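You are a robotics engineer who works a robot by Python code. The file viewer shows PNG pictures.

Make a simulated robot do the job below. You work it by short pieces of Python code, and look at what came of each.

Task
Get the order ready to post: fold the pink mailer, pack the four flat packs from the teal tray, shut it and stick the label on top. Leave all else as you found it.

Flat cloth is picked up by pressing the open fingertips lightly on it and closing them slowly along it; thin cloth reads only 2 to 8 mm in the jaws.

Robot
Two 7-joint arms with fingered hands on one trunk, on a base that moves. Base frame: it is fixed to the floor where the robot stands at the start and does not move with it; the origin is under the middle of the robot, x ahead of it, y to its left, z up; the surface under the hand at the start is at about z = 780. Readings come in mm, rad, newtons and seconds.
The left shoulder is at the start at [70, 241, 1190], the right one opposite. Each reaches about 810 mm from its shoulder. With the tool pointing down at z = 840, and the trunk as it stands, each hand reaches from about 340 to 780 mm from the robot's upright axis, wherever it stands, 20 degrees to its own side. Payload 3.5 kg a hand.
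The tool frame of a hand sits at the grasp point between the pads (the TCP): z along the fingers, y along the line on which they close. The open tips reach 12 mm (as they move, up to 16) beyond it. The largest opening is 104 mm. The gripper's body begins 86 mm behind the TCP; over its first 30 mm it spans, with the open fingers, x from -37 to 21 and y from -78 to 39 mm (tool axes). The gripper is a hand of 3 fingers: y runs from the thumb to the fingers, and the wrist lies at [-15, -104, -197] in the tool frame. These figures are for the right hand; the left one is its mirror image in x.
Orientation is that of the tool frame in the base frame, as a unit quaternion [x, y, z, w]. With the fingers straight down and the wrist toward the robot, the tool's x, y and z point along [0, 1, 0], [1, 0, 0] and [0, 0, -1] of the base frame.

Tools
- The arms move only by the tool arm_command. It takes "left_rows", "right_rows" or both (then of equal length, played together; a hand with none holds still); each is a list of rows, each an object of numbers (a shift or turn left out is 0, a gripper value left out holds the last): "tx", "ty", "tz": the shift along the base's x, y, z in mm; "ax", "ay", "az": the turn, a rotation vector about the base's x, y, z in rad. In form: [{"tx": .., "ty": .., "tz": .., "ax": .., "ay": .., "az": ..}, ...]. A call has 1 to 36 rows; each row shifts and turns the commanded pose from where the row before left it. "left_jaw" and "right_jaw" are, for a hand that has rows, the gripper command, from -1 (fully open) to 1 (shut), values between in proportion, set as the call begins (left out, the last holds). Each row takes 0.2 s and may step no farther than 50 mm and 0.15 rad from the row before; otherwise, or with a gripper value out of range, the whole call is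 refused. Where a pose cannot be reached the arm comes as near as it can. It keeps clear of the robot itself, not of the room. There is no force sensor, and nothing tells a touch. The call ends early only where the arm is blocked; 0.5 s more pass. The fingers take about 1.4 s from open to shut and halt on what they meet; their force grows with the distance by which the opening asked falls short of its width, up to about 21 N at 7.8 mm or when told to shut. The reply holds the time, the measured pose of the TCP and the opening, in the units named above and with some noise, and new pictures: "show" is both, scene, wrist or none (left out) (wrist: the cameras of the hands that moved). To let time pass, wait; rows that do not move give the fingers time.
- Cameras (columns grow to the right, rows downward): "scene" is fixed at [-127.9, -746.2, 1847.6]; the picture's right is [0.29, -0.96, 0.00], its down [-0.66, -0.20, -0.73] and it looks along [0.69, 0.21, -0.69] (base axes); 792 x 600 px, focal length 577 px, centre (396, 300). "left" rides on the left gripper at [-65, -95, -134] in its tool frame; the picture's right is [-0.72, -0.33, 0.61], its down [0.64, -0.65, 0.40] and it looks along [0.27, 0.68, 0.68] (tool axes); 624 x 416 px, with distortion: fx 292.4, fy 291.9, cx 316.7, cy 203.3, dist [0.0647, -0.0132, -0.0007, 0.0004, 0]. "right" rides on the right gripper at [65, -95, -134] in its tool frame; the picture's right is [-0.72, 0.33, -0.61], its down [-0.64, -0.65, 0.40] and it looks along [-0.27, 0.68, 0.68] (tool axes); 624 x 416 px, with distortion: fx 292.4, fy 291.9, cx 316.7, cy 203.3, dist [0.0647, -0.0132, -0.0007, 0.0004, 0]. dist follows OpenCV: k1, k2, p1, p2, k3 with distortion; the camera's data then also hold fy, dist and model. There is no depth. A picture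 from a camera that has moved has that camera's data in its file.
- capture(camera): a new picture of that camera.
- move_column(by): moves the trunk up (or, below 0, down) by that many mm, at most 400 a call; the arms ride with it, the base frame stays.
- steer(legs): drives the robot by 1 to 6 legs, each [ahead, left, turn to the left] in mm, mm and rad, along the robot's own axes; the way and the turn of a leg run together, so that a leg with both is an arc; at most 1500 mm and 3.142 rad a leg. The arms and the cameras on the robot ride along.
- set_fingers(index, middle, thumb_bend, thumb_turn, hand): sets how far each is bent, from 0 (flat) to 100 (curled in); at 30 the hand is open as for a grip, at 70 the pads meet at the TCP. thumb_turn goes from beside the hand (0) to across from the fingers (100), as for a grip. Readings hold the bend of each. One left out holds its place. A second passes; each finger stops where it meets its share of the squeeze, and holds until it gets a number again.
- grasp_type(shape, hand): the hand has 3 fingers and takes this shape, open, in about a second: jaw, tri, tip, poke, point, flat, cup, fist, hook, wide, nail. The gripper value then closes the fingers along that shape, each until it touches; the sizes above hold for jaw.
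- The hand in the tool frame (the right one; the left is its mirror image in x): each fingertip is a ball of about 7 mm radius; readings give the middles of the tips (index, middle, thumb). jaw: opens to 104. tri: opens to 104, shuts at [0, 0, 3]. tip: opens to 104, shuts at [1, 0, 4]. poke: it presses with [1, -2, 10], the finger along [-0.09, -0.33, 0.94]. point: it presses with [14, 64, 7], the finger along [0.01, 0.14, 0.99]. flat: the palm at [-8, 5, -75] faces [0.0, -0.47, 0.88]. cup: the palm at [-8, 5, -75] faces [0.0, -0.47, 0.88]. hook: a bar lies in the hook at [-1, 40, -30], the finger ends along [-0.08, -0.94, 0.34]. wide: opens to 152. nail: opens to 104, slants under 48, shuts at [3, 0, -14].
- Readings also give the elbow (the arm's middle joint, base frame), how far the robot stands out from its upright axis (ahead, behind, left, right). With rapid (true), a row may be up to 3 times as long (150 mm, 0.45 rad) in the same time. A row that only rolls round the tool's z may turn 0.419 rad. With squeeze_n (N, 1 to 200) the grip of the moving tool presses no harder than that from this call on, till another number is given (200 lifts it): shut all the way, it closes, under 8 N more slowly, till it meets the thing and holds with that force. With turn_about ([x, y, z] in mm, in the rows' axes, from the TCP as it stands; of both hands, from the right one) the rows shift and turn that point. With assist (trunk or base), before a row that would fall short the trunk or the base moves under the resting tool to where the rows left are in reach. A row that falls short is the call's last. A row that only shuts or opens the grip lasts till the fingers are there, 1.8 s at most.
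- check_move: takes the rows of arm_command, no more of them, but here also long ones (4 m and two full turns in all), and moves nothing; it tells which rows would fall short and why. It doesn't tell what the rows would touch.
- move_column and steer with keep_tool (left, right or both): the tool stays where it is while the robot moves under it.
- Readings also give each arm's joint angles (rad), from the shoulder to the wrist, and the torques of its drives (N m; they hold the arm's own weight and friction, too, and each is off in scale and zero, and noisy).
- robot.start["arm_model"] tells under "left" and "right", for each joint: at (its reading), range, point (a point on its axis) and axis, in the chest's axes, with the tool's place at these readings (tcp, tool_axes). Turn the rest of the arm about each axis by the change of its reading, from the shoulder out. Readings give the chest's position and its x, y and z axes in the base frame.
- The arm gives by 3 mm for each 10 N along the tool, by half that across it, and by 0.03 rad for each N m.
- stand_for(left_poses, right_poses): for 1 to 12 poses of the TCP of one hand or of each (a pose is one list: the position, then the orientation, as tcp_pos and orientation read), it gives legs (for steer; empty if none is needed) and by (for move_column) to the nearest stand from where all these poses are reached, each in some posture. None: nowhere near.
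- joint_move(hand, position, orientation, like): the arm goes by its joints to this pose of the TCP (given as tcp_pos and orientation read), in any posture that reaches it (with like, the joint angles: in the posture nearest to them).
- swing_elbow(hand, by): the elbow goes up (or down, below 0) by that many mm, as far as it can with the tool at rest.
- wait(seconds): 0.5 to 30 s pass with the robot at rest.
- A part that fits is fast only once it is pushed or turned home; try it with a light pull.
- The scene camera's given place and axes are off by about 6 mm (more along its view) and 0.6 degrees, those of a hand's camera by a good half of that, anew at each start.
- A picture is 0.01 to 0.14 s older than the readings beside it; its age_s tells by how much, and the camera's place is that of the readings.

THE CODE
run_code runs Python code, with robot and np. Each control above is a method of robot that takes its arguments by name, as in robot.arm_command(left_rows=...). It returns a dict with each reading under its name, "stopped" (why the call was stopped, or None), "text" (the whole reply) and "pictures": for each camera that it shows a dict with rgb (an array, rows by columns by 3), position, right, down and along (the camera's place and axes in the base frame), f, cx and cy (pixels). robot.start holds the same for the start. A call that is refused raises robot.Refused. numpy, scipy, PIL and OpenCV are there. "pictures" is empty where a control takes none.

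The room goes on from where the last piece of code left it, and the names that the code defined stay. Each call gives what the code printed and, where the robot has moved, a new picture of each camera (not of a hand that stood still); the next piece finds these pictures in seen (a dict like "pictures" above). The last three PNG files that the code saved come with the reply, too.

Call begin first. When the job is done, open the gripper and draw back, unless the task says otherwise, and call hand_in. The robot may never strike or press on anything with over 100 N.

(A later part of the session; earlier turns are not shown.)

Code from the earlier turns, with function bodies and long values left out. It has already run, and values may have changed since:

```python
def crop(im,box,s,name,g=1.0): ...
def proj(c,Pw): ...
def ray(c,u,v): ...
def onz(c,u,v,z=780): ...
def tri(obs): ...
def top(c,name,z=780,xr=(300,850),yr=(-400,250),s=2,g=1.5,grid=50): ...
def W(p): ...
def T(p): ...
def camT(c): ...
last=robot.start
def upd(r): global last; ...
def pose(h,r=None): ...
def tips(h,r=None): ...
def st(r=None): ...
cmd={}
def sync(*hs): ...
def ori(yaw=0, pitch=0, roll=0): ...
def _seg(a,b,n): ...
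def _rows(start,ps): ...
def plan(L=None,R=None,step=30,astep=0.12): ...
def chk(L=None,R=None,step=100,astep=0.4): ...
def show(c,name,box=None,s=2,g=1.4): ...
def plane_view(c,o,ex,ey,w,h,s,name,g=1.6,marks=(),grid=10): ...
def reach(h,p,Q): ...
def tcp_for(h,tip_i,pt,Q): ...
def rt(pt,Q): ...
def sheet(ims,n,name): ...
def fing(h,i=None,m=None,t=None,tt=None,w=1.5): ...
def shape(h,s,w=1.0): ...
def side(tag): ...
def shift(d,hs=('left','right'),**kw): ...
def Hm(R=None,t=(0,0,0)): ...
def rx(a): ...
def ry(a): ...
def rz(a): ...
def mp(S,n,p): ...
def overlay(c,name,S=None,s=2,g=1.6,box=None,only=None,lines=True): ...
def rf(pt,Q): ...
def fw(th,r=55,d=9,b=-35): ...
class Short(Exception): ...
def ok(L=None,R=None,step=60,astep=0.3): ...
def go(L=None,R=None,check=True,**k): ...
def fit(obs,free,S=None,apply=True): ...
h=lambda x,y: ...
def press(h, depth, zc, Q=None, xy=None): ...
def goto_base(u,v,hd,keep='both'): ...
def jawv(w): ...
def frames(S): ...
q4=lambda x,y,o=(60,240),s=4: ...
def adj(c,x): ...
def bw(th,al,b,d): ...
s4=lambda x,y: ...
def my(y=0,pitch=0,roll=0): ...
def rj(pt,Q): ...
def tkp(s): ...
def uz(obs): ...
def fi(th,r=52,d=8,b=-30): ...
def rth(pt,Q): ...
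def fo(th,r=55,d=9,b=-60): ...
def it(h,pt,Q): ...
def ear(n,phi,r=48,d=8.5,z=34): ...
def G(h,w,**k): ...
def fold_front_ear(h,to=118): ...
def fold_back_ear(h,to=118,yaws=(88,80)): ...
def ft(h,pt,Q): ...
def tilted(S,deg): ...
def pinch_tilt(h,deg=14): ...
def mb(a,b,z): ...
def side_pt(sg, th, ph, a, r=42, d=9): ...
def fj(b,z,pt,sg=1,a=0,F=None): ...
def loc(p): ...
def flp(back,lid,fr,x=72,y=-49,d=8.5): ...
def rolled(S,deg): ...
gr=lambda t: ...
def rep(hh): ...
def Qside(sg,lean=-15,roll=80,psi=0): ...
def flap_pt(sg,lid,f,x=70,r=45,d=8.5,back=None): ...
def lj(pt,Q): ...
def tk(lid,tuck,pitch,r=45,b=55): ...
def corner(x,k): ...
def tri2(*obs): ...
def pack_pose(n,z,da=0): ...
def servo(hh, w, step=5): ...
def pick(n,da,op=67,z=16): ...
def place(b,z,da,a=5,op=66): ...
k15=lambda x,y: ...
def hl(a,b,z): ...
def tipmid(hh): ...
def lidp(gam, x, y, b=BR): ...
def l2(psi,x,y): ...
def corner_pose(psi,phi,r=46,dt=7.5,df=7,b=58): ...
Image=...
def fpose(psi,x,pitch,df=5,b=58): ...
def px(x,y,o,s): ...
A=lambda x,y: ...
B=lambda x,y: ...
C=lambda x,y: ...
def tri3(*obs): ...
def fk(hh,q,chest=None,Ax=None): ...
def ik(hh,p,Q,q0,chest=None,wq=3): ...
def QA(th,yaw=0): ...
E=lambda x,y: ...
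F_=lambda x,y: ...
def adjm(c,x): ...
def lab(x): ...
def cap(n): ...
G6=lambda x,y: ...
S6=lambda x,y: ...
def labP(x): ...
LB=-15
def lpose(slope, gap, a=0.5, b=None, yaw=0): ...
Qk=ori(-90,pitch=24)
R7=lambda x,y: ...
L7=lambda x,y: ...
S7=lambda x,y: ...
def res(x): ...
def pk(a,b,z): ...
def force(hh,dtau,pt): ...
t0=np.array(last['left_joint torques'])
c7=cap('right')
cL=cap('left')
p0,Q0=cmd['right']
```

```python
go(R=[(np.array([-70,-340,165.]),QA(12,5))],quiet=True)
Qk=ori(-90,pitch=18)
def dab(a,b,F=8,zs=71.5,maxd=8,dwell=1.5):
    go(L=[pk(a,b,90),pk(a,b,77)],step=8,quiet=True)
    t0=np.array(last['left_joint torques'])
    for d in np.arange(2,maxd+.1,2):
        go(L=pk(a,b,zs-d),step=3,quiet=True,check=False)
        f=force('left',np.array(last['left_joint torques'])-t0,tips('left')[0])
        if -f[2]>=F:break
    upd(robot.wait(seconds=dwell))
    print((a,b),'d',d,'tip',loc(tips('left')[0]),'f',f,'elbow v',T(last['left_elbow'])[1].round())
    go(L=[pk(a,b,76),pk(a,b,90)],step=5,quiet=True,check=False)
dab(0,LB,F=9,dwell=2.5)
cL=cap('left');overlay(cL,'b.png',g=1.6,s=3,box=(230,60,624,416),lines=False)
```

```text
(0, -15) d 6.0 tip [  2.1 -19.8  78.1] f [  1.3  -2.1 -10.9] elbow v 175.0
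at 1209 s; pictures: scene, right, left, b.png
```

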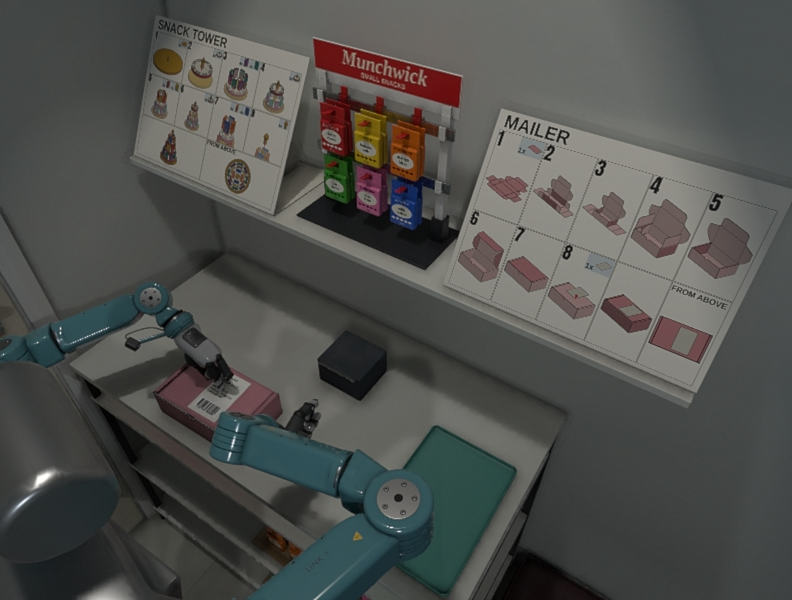

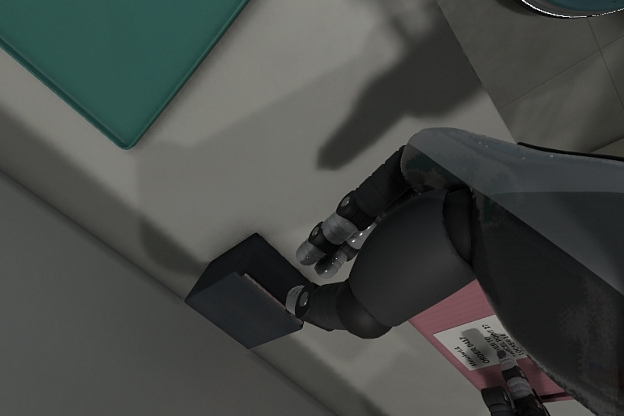

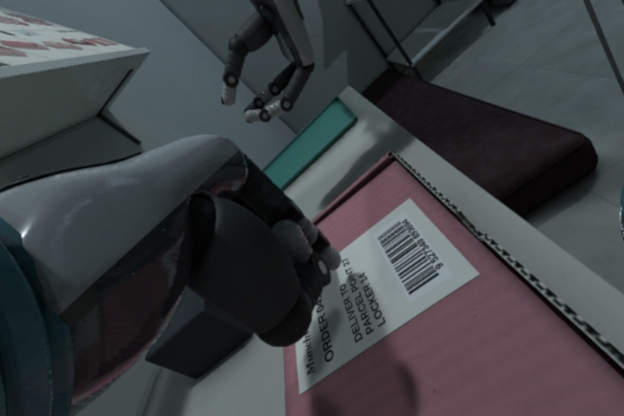

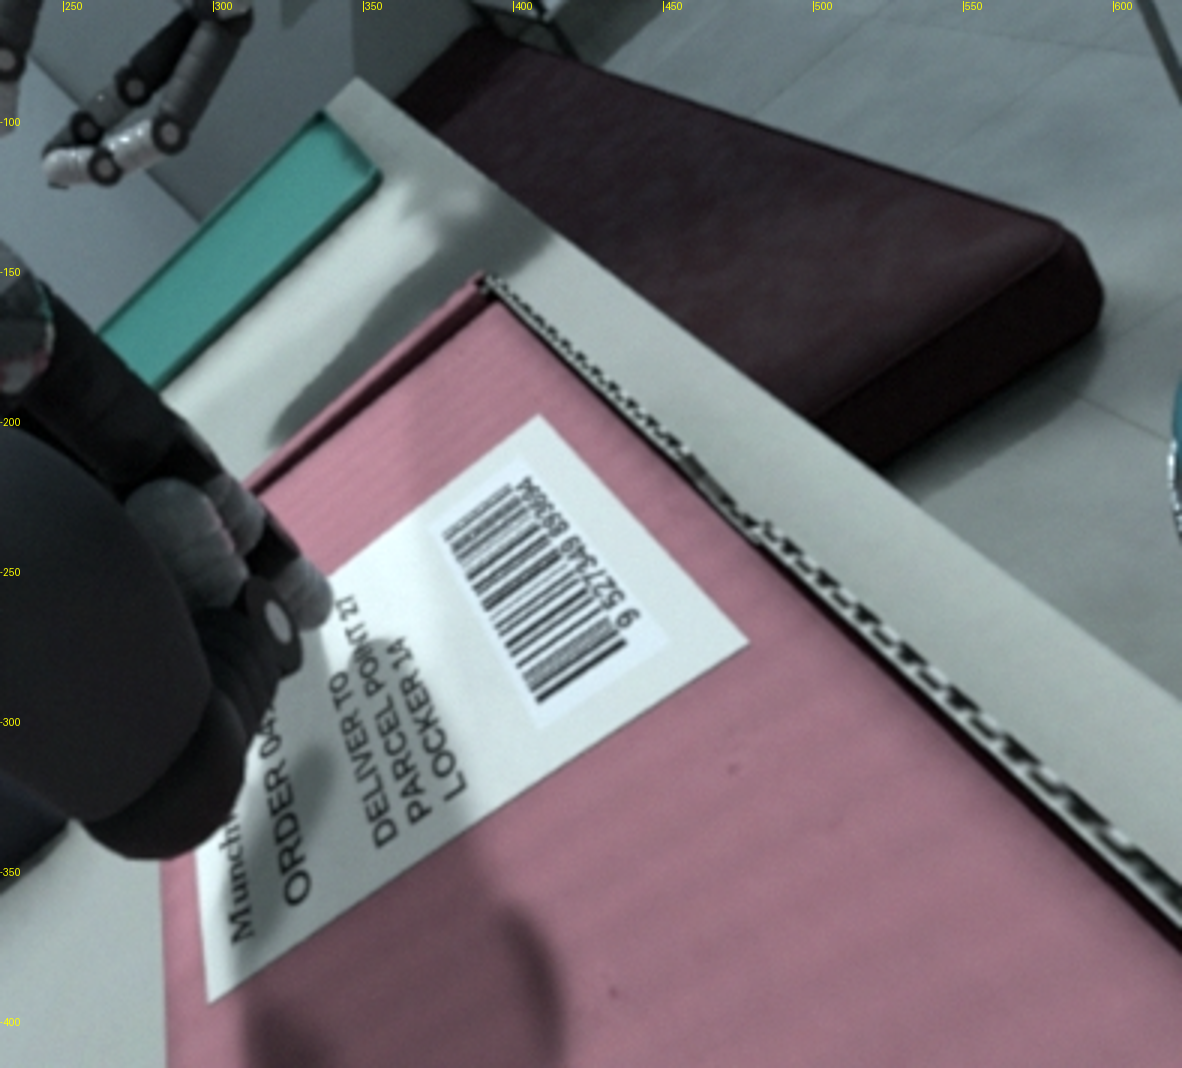

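```python
for a,b in [(42,LB+28),(42,LB-22),(0,LB-22),(-42,LB-22),(-42,LB+3),(-42,LB+28),(0,LB+28)]:
    dab(a,b,F=7,maxd=6,dwell=1.2)
go(L=[pk(20,LB+20,110)],quiet=True)
cL=cap('left');overlay(cL,'b.png',g=1.6,s=3,box=(230,60,624,416),lines=False)
```

```text
(42, 13) d 4.0 tip [43.  10.4 81.1] f [-0.8  0.6 -8.5] elbow v 157.0
(42, -37) d 4.0 tip [ 44.8 -42.5  80.4] f [-0.2  0.9 -9.4] elbow v 143.0
(0, -37) d 4.0 tip [  0.8 -39.2  77.8] f [-1.2 -1.1 -7.6] elbow v 171.0
(-42, -37) d 6.0 tip [-41.5 -39.8  76. ] f [ 2.2  1.4 -7.3] elbow v 194.0
(-42, -12) d 6.0 tip [-41.2 -16.5  76.7] f [ 0.5 -0.2 -7.6] elbow v 203.0
  !! left elbow [-366.2  210.9  229.6]
  !! left elbow [-365.   209.1  226. ]
  !! left elbow [-364.7  209.6  227.4]
  !! left elbow [-364.7  209.6  227.4]
(-42, 13) d 6.0 tip [-41.    9.1  76.6] f [  1.2  -1.1 -10.7] elbow v 210.0
  !! left elbow [-363.5  209.7  232.4]
(0, 13) d 4.0 tip [ 1.1  5.8 79.9] f [ 1.4 -0.7 -7.2] elbow v 185.0
at 1255 s; pictures: scene, left, b.png
```

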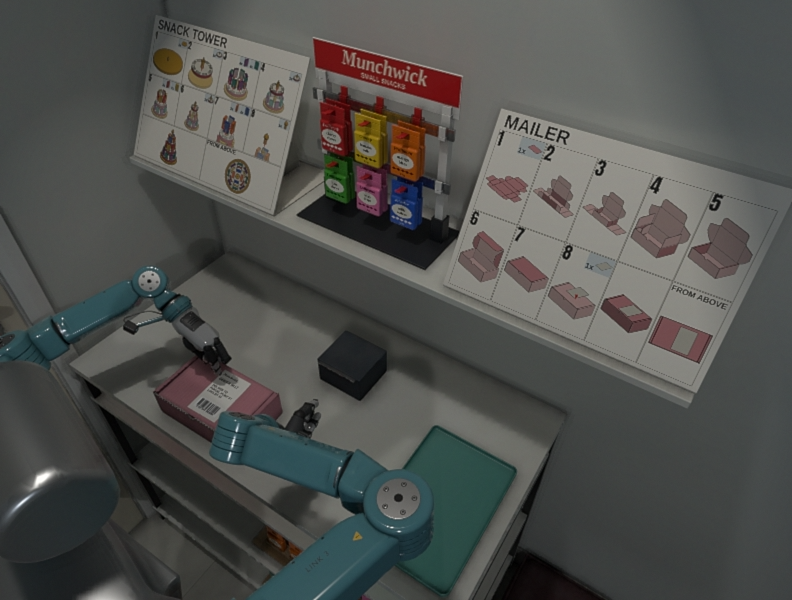

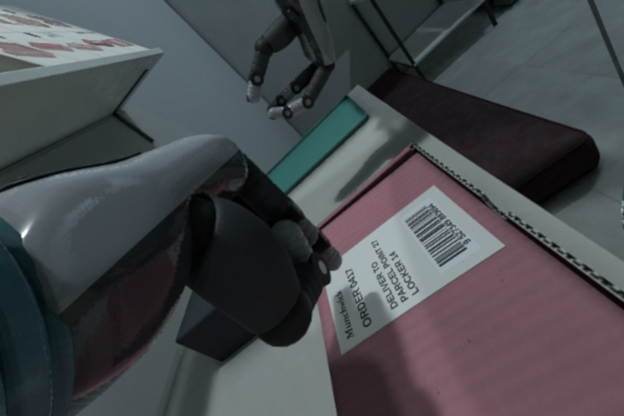

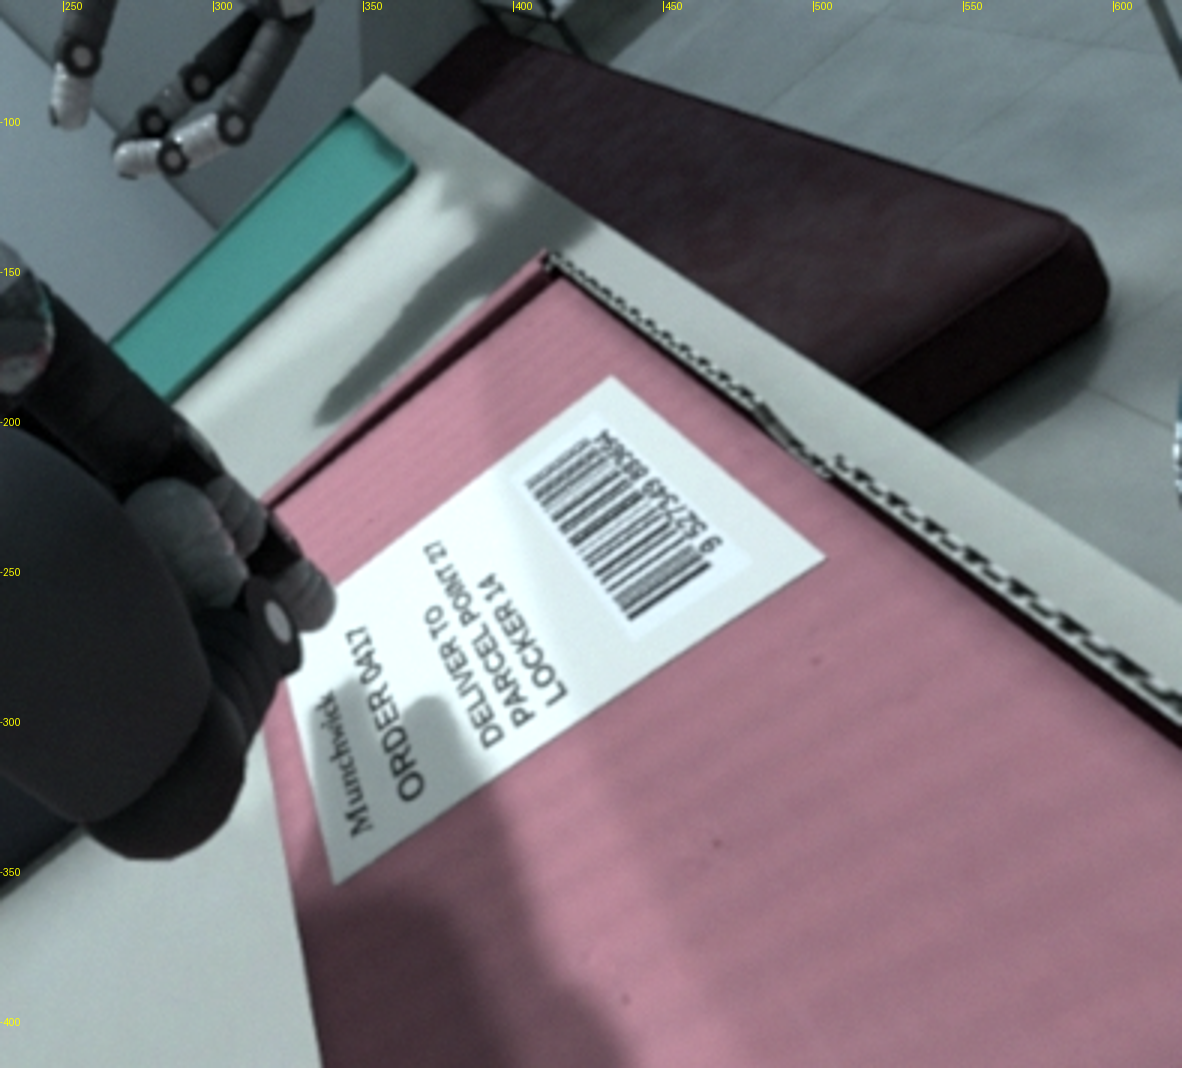

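```python
cb=cap('left');wv=(cmd['left'][0].copy(),cmd['left'][1])
go(L=[pk(10,LB,85),pk(10,LB,77)],step=8,quiet=True);t0=np.array(last['left_joint torques'])
go(L=pk(10,LB,70),step=2,quiet=True,check=False);print(loc(tips('left')[0]),force('left',np.array(last['left_joint torques'])-t0,tips('left')[0]))
go(L=pk(10,LB+10,70),step=1.5,quiet=True,check=False);print(loc(tips('left')[0]),force('left',np.array(last['left_joint torques'])-t0,tips('left')[0]))
go(L=[pk(10,LB+9,80),wv],step=6,quiet=True,check=False);upd(robot.wait(seconds=0.6))
ca=cap('left')
overlay(cb,'a.png',g=1.6,s=3,box=(230,60,624,416),lines=False);overlay(ca,'b.png',g=1.6,s=3,box=(230,60,624,416),lines=False)
```

```text
[ 10.  -19.   78.5] [-1.   0.5 -1.7]
[11.2 -7.9 78.2] [-1.9  2.9 -3.9]
at 1262 s; pictures: scene, a.png, b.png
```

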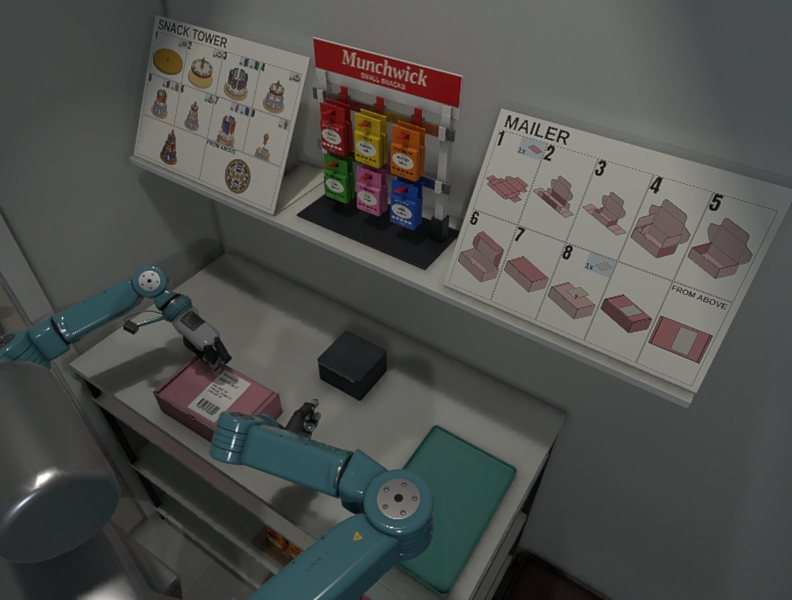

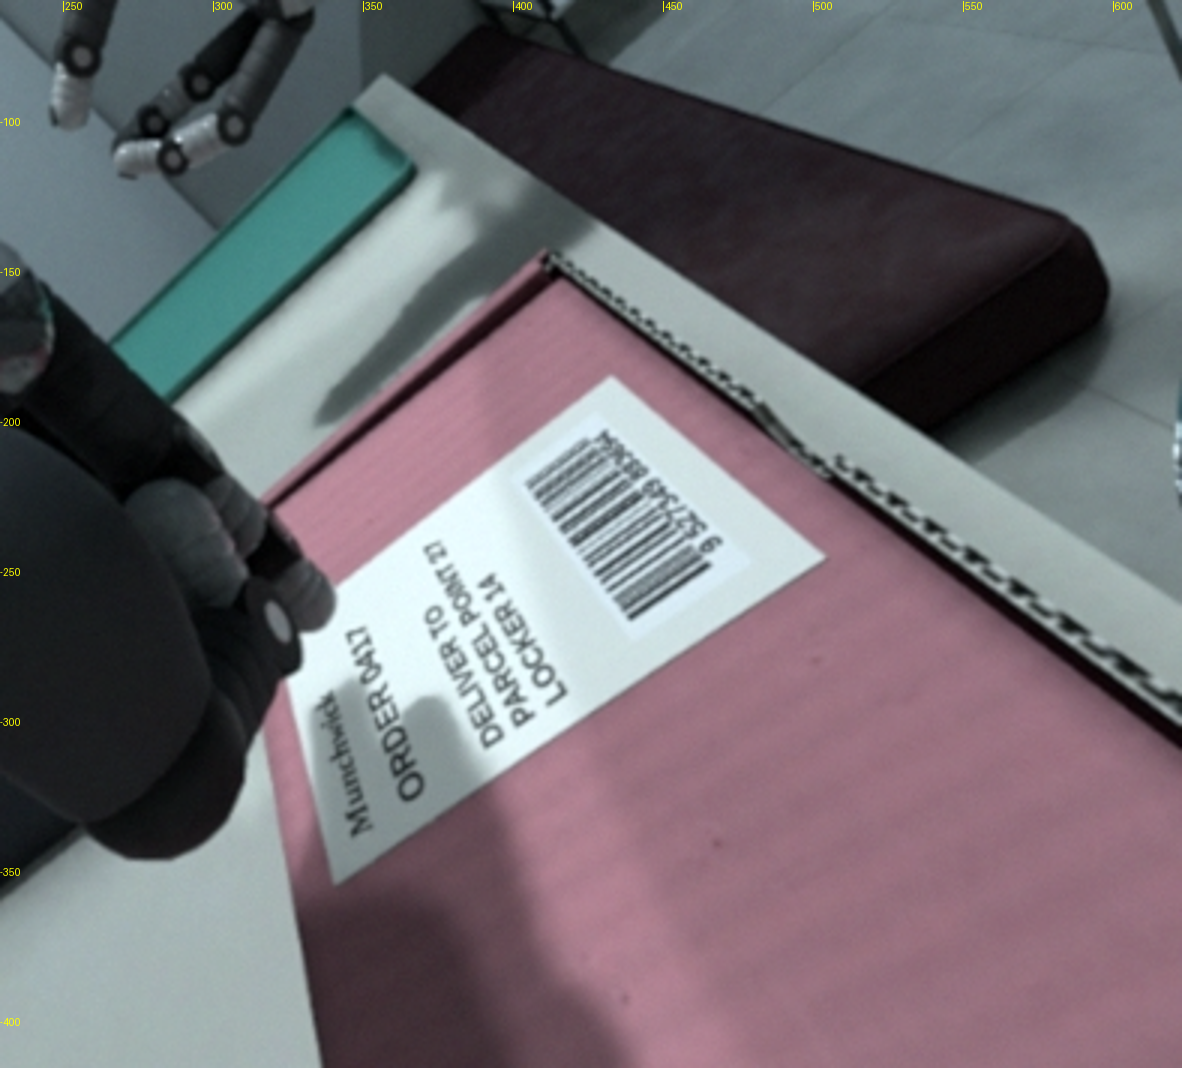

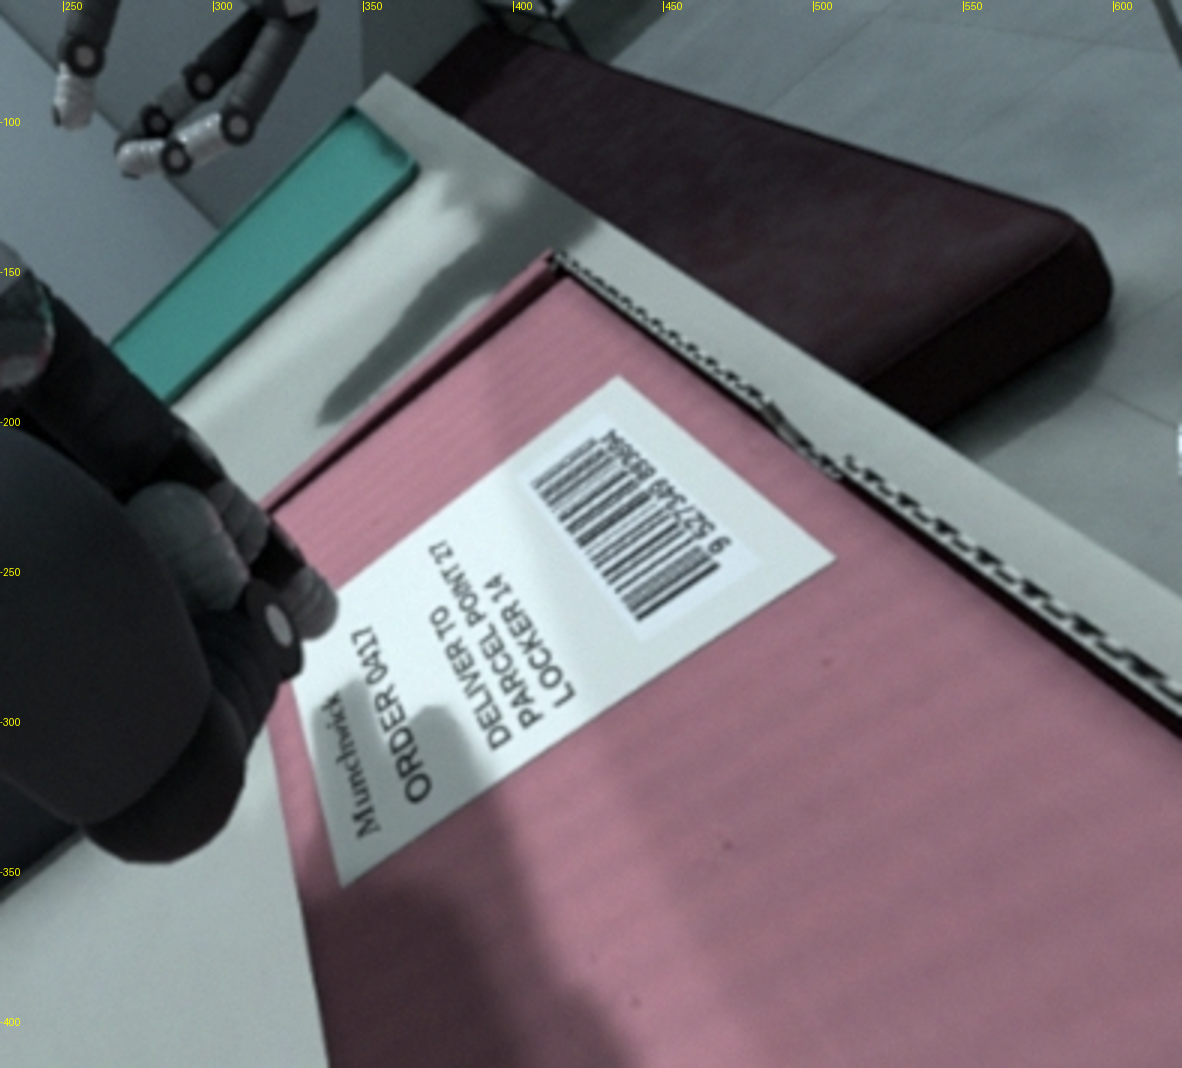

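```python
go(L=[pk(30,40,170),(np.array([-50,10,230.]),ori(-60,pitch=15))],quiet=True)
shape('left','jaw',0.8)
go(R=[(np.array([-70,-400,210.]),QA(12,8))],rj=-1,squeeze_n=200,quiet=True)
upd(robot.wait(seconds=20));st()
cS=cap('scene');overlay(cS,'a.png',g=1.8,s=7,box=(140,335,300,470),lines=False)
s0=np.asarray(robot.start['pictures']['scene']['rgb']);s1=np.asarray(cS['rgb'])
Image.fromarray(np.clip(np.hstack([s0,s1])*1.6,0,255).astype(np.uint8)).save('b.png')
overlay(cap('left'),'c.png',g=1.6,lines=False)
```

```text
!! left elbow [-363.5  220.1  288. ]
  !! left elbow [-366.4  219.3  285.5]
t 1287.5 stopped None robot [-604.  -284.8] -15.6 chest [-523.2 -285.9  319.4]
left [-51.3   7.4 230.4] y [0.49, -0.83, 0.26] z [0.13, -0.22, -0.97] jaw open 97.9 elb [-366.4  219.3  285.5] q [1.47, 1.16, -0.87, 1.63, 1.98, -1.22, -0.62]
   tips [[-30.3, -41.2, 240.9], [-13.6, -37.4, 241.7], [-79.7, 57.1, 213.0]] bend [33.0, 30.0, 33.0, 97.0]
right [ -68.3 -400.5  210.6] y [-0.21, -0.03, -0.98] z [0.97, 0.13, -0.21] jaw open 97.4 elb [-249.2 -687.1  344.9] q [1.92, 0.66, -1.55, 2.3, 0.99, -1.53, -1.63]
   tips [[-76.2, -407.7, 153.9], [-78.5, -390.7, 152.6], [-54.7, -398.7, 268.0]] bend [31.0, 30.0, 34.0, 97.0]
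at 1289 s; pictures: scene, right, left, a.png, b.png, c.png
```

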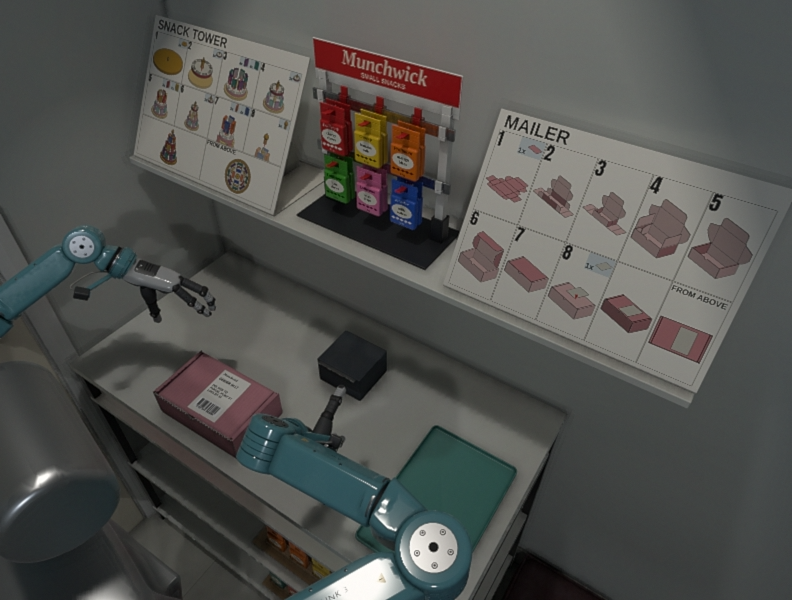

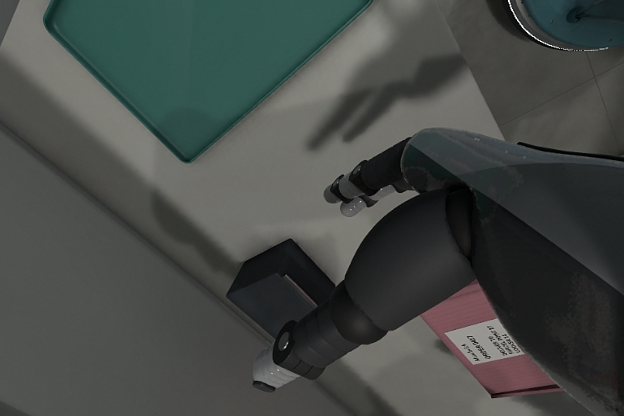

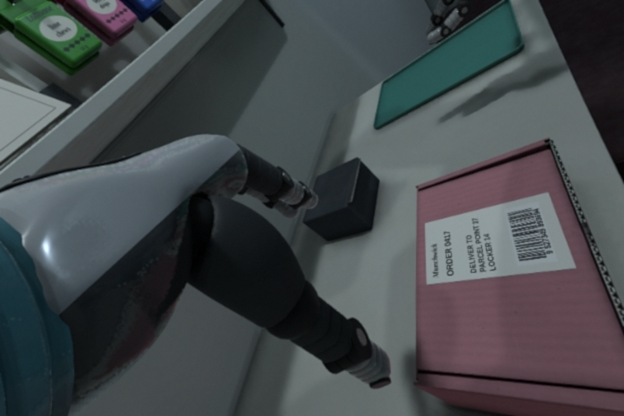

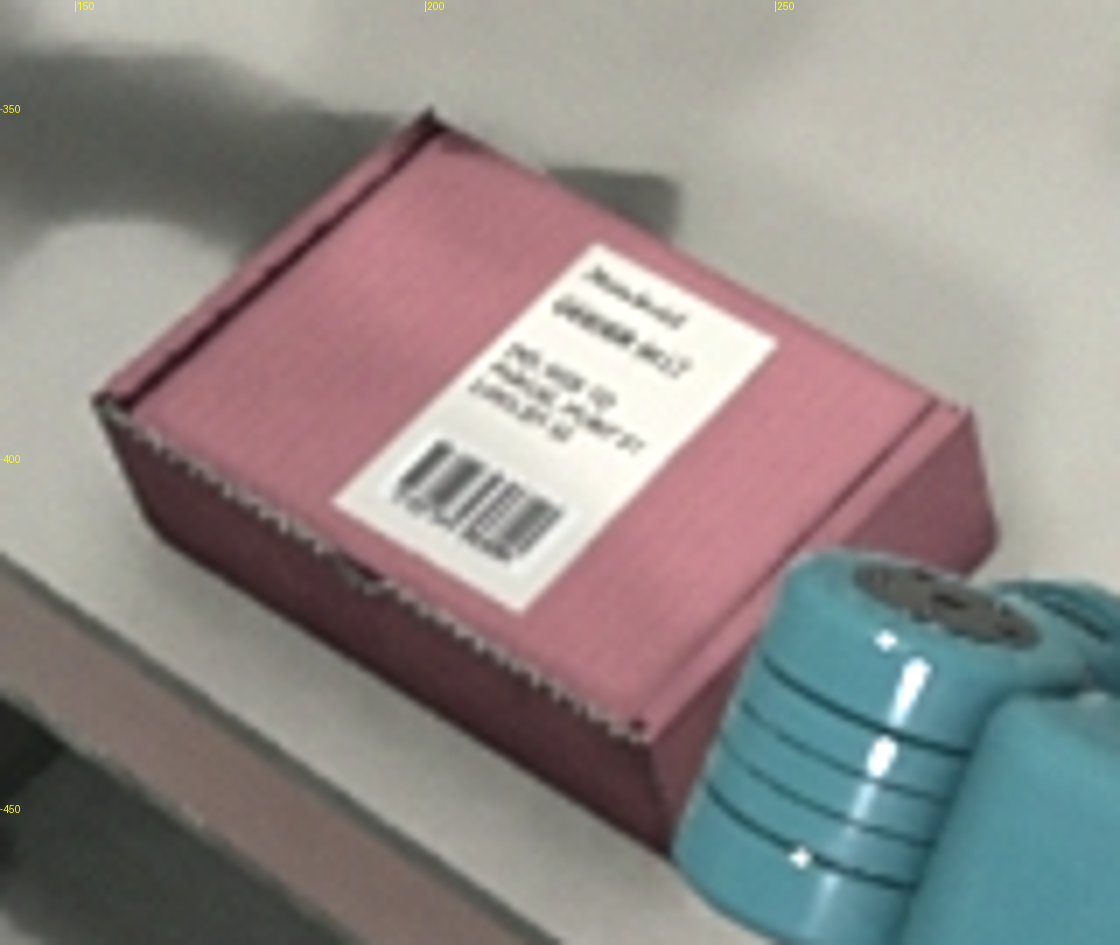

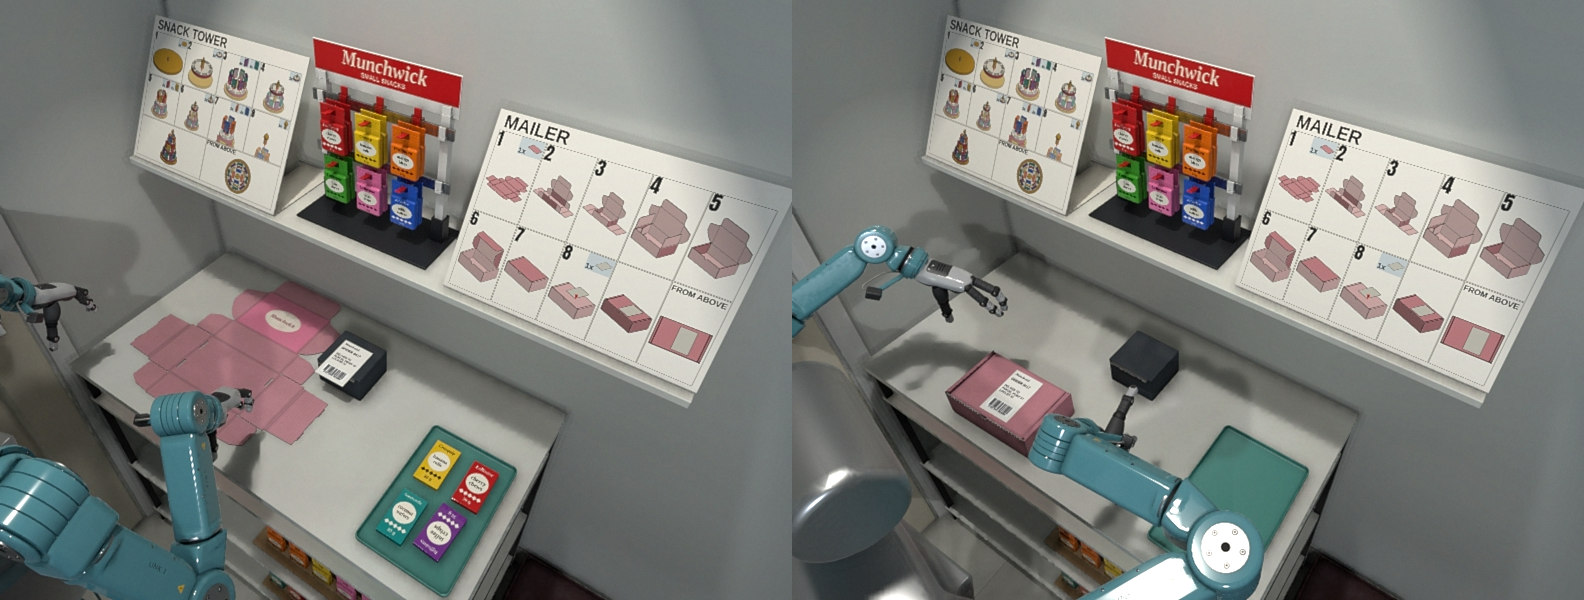

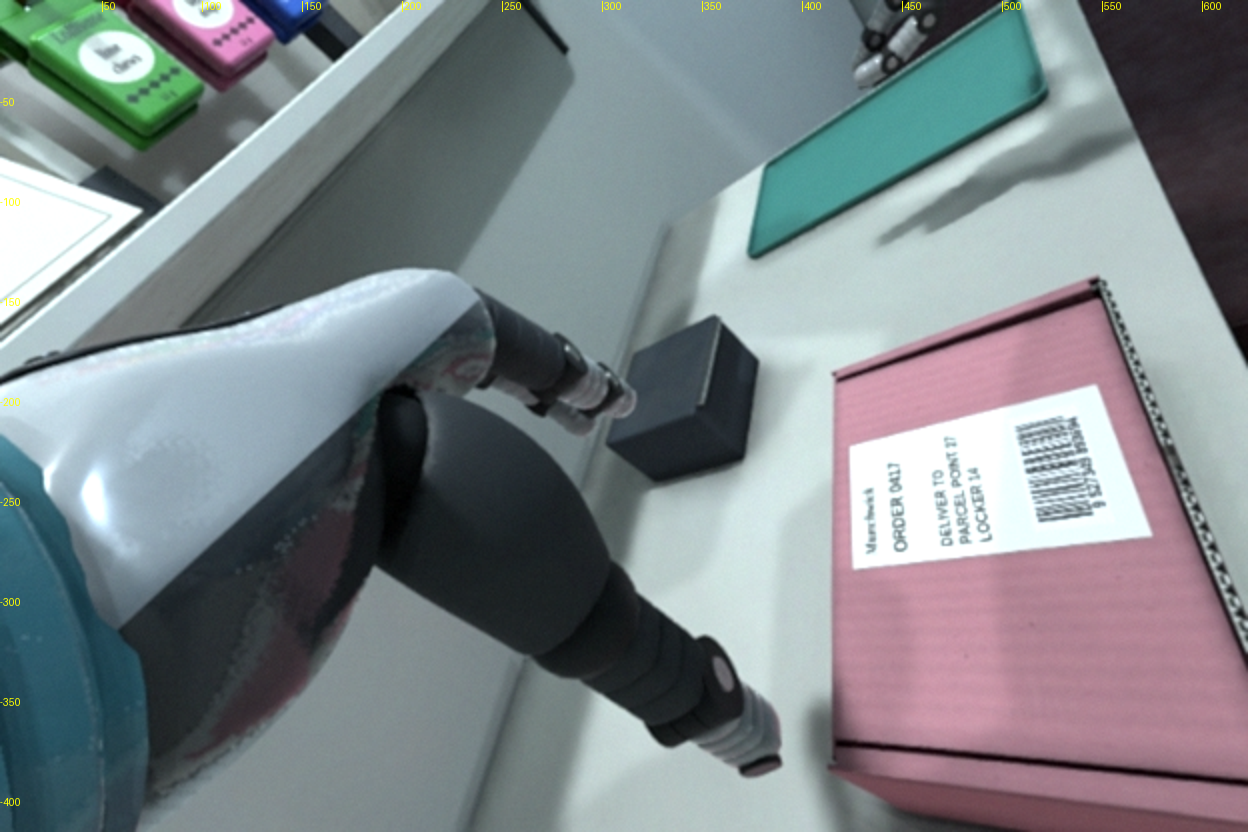

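Request:
hand_in()

```text
Handed in.
```

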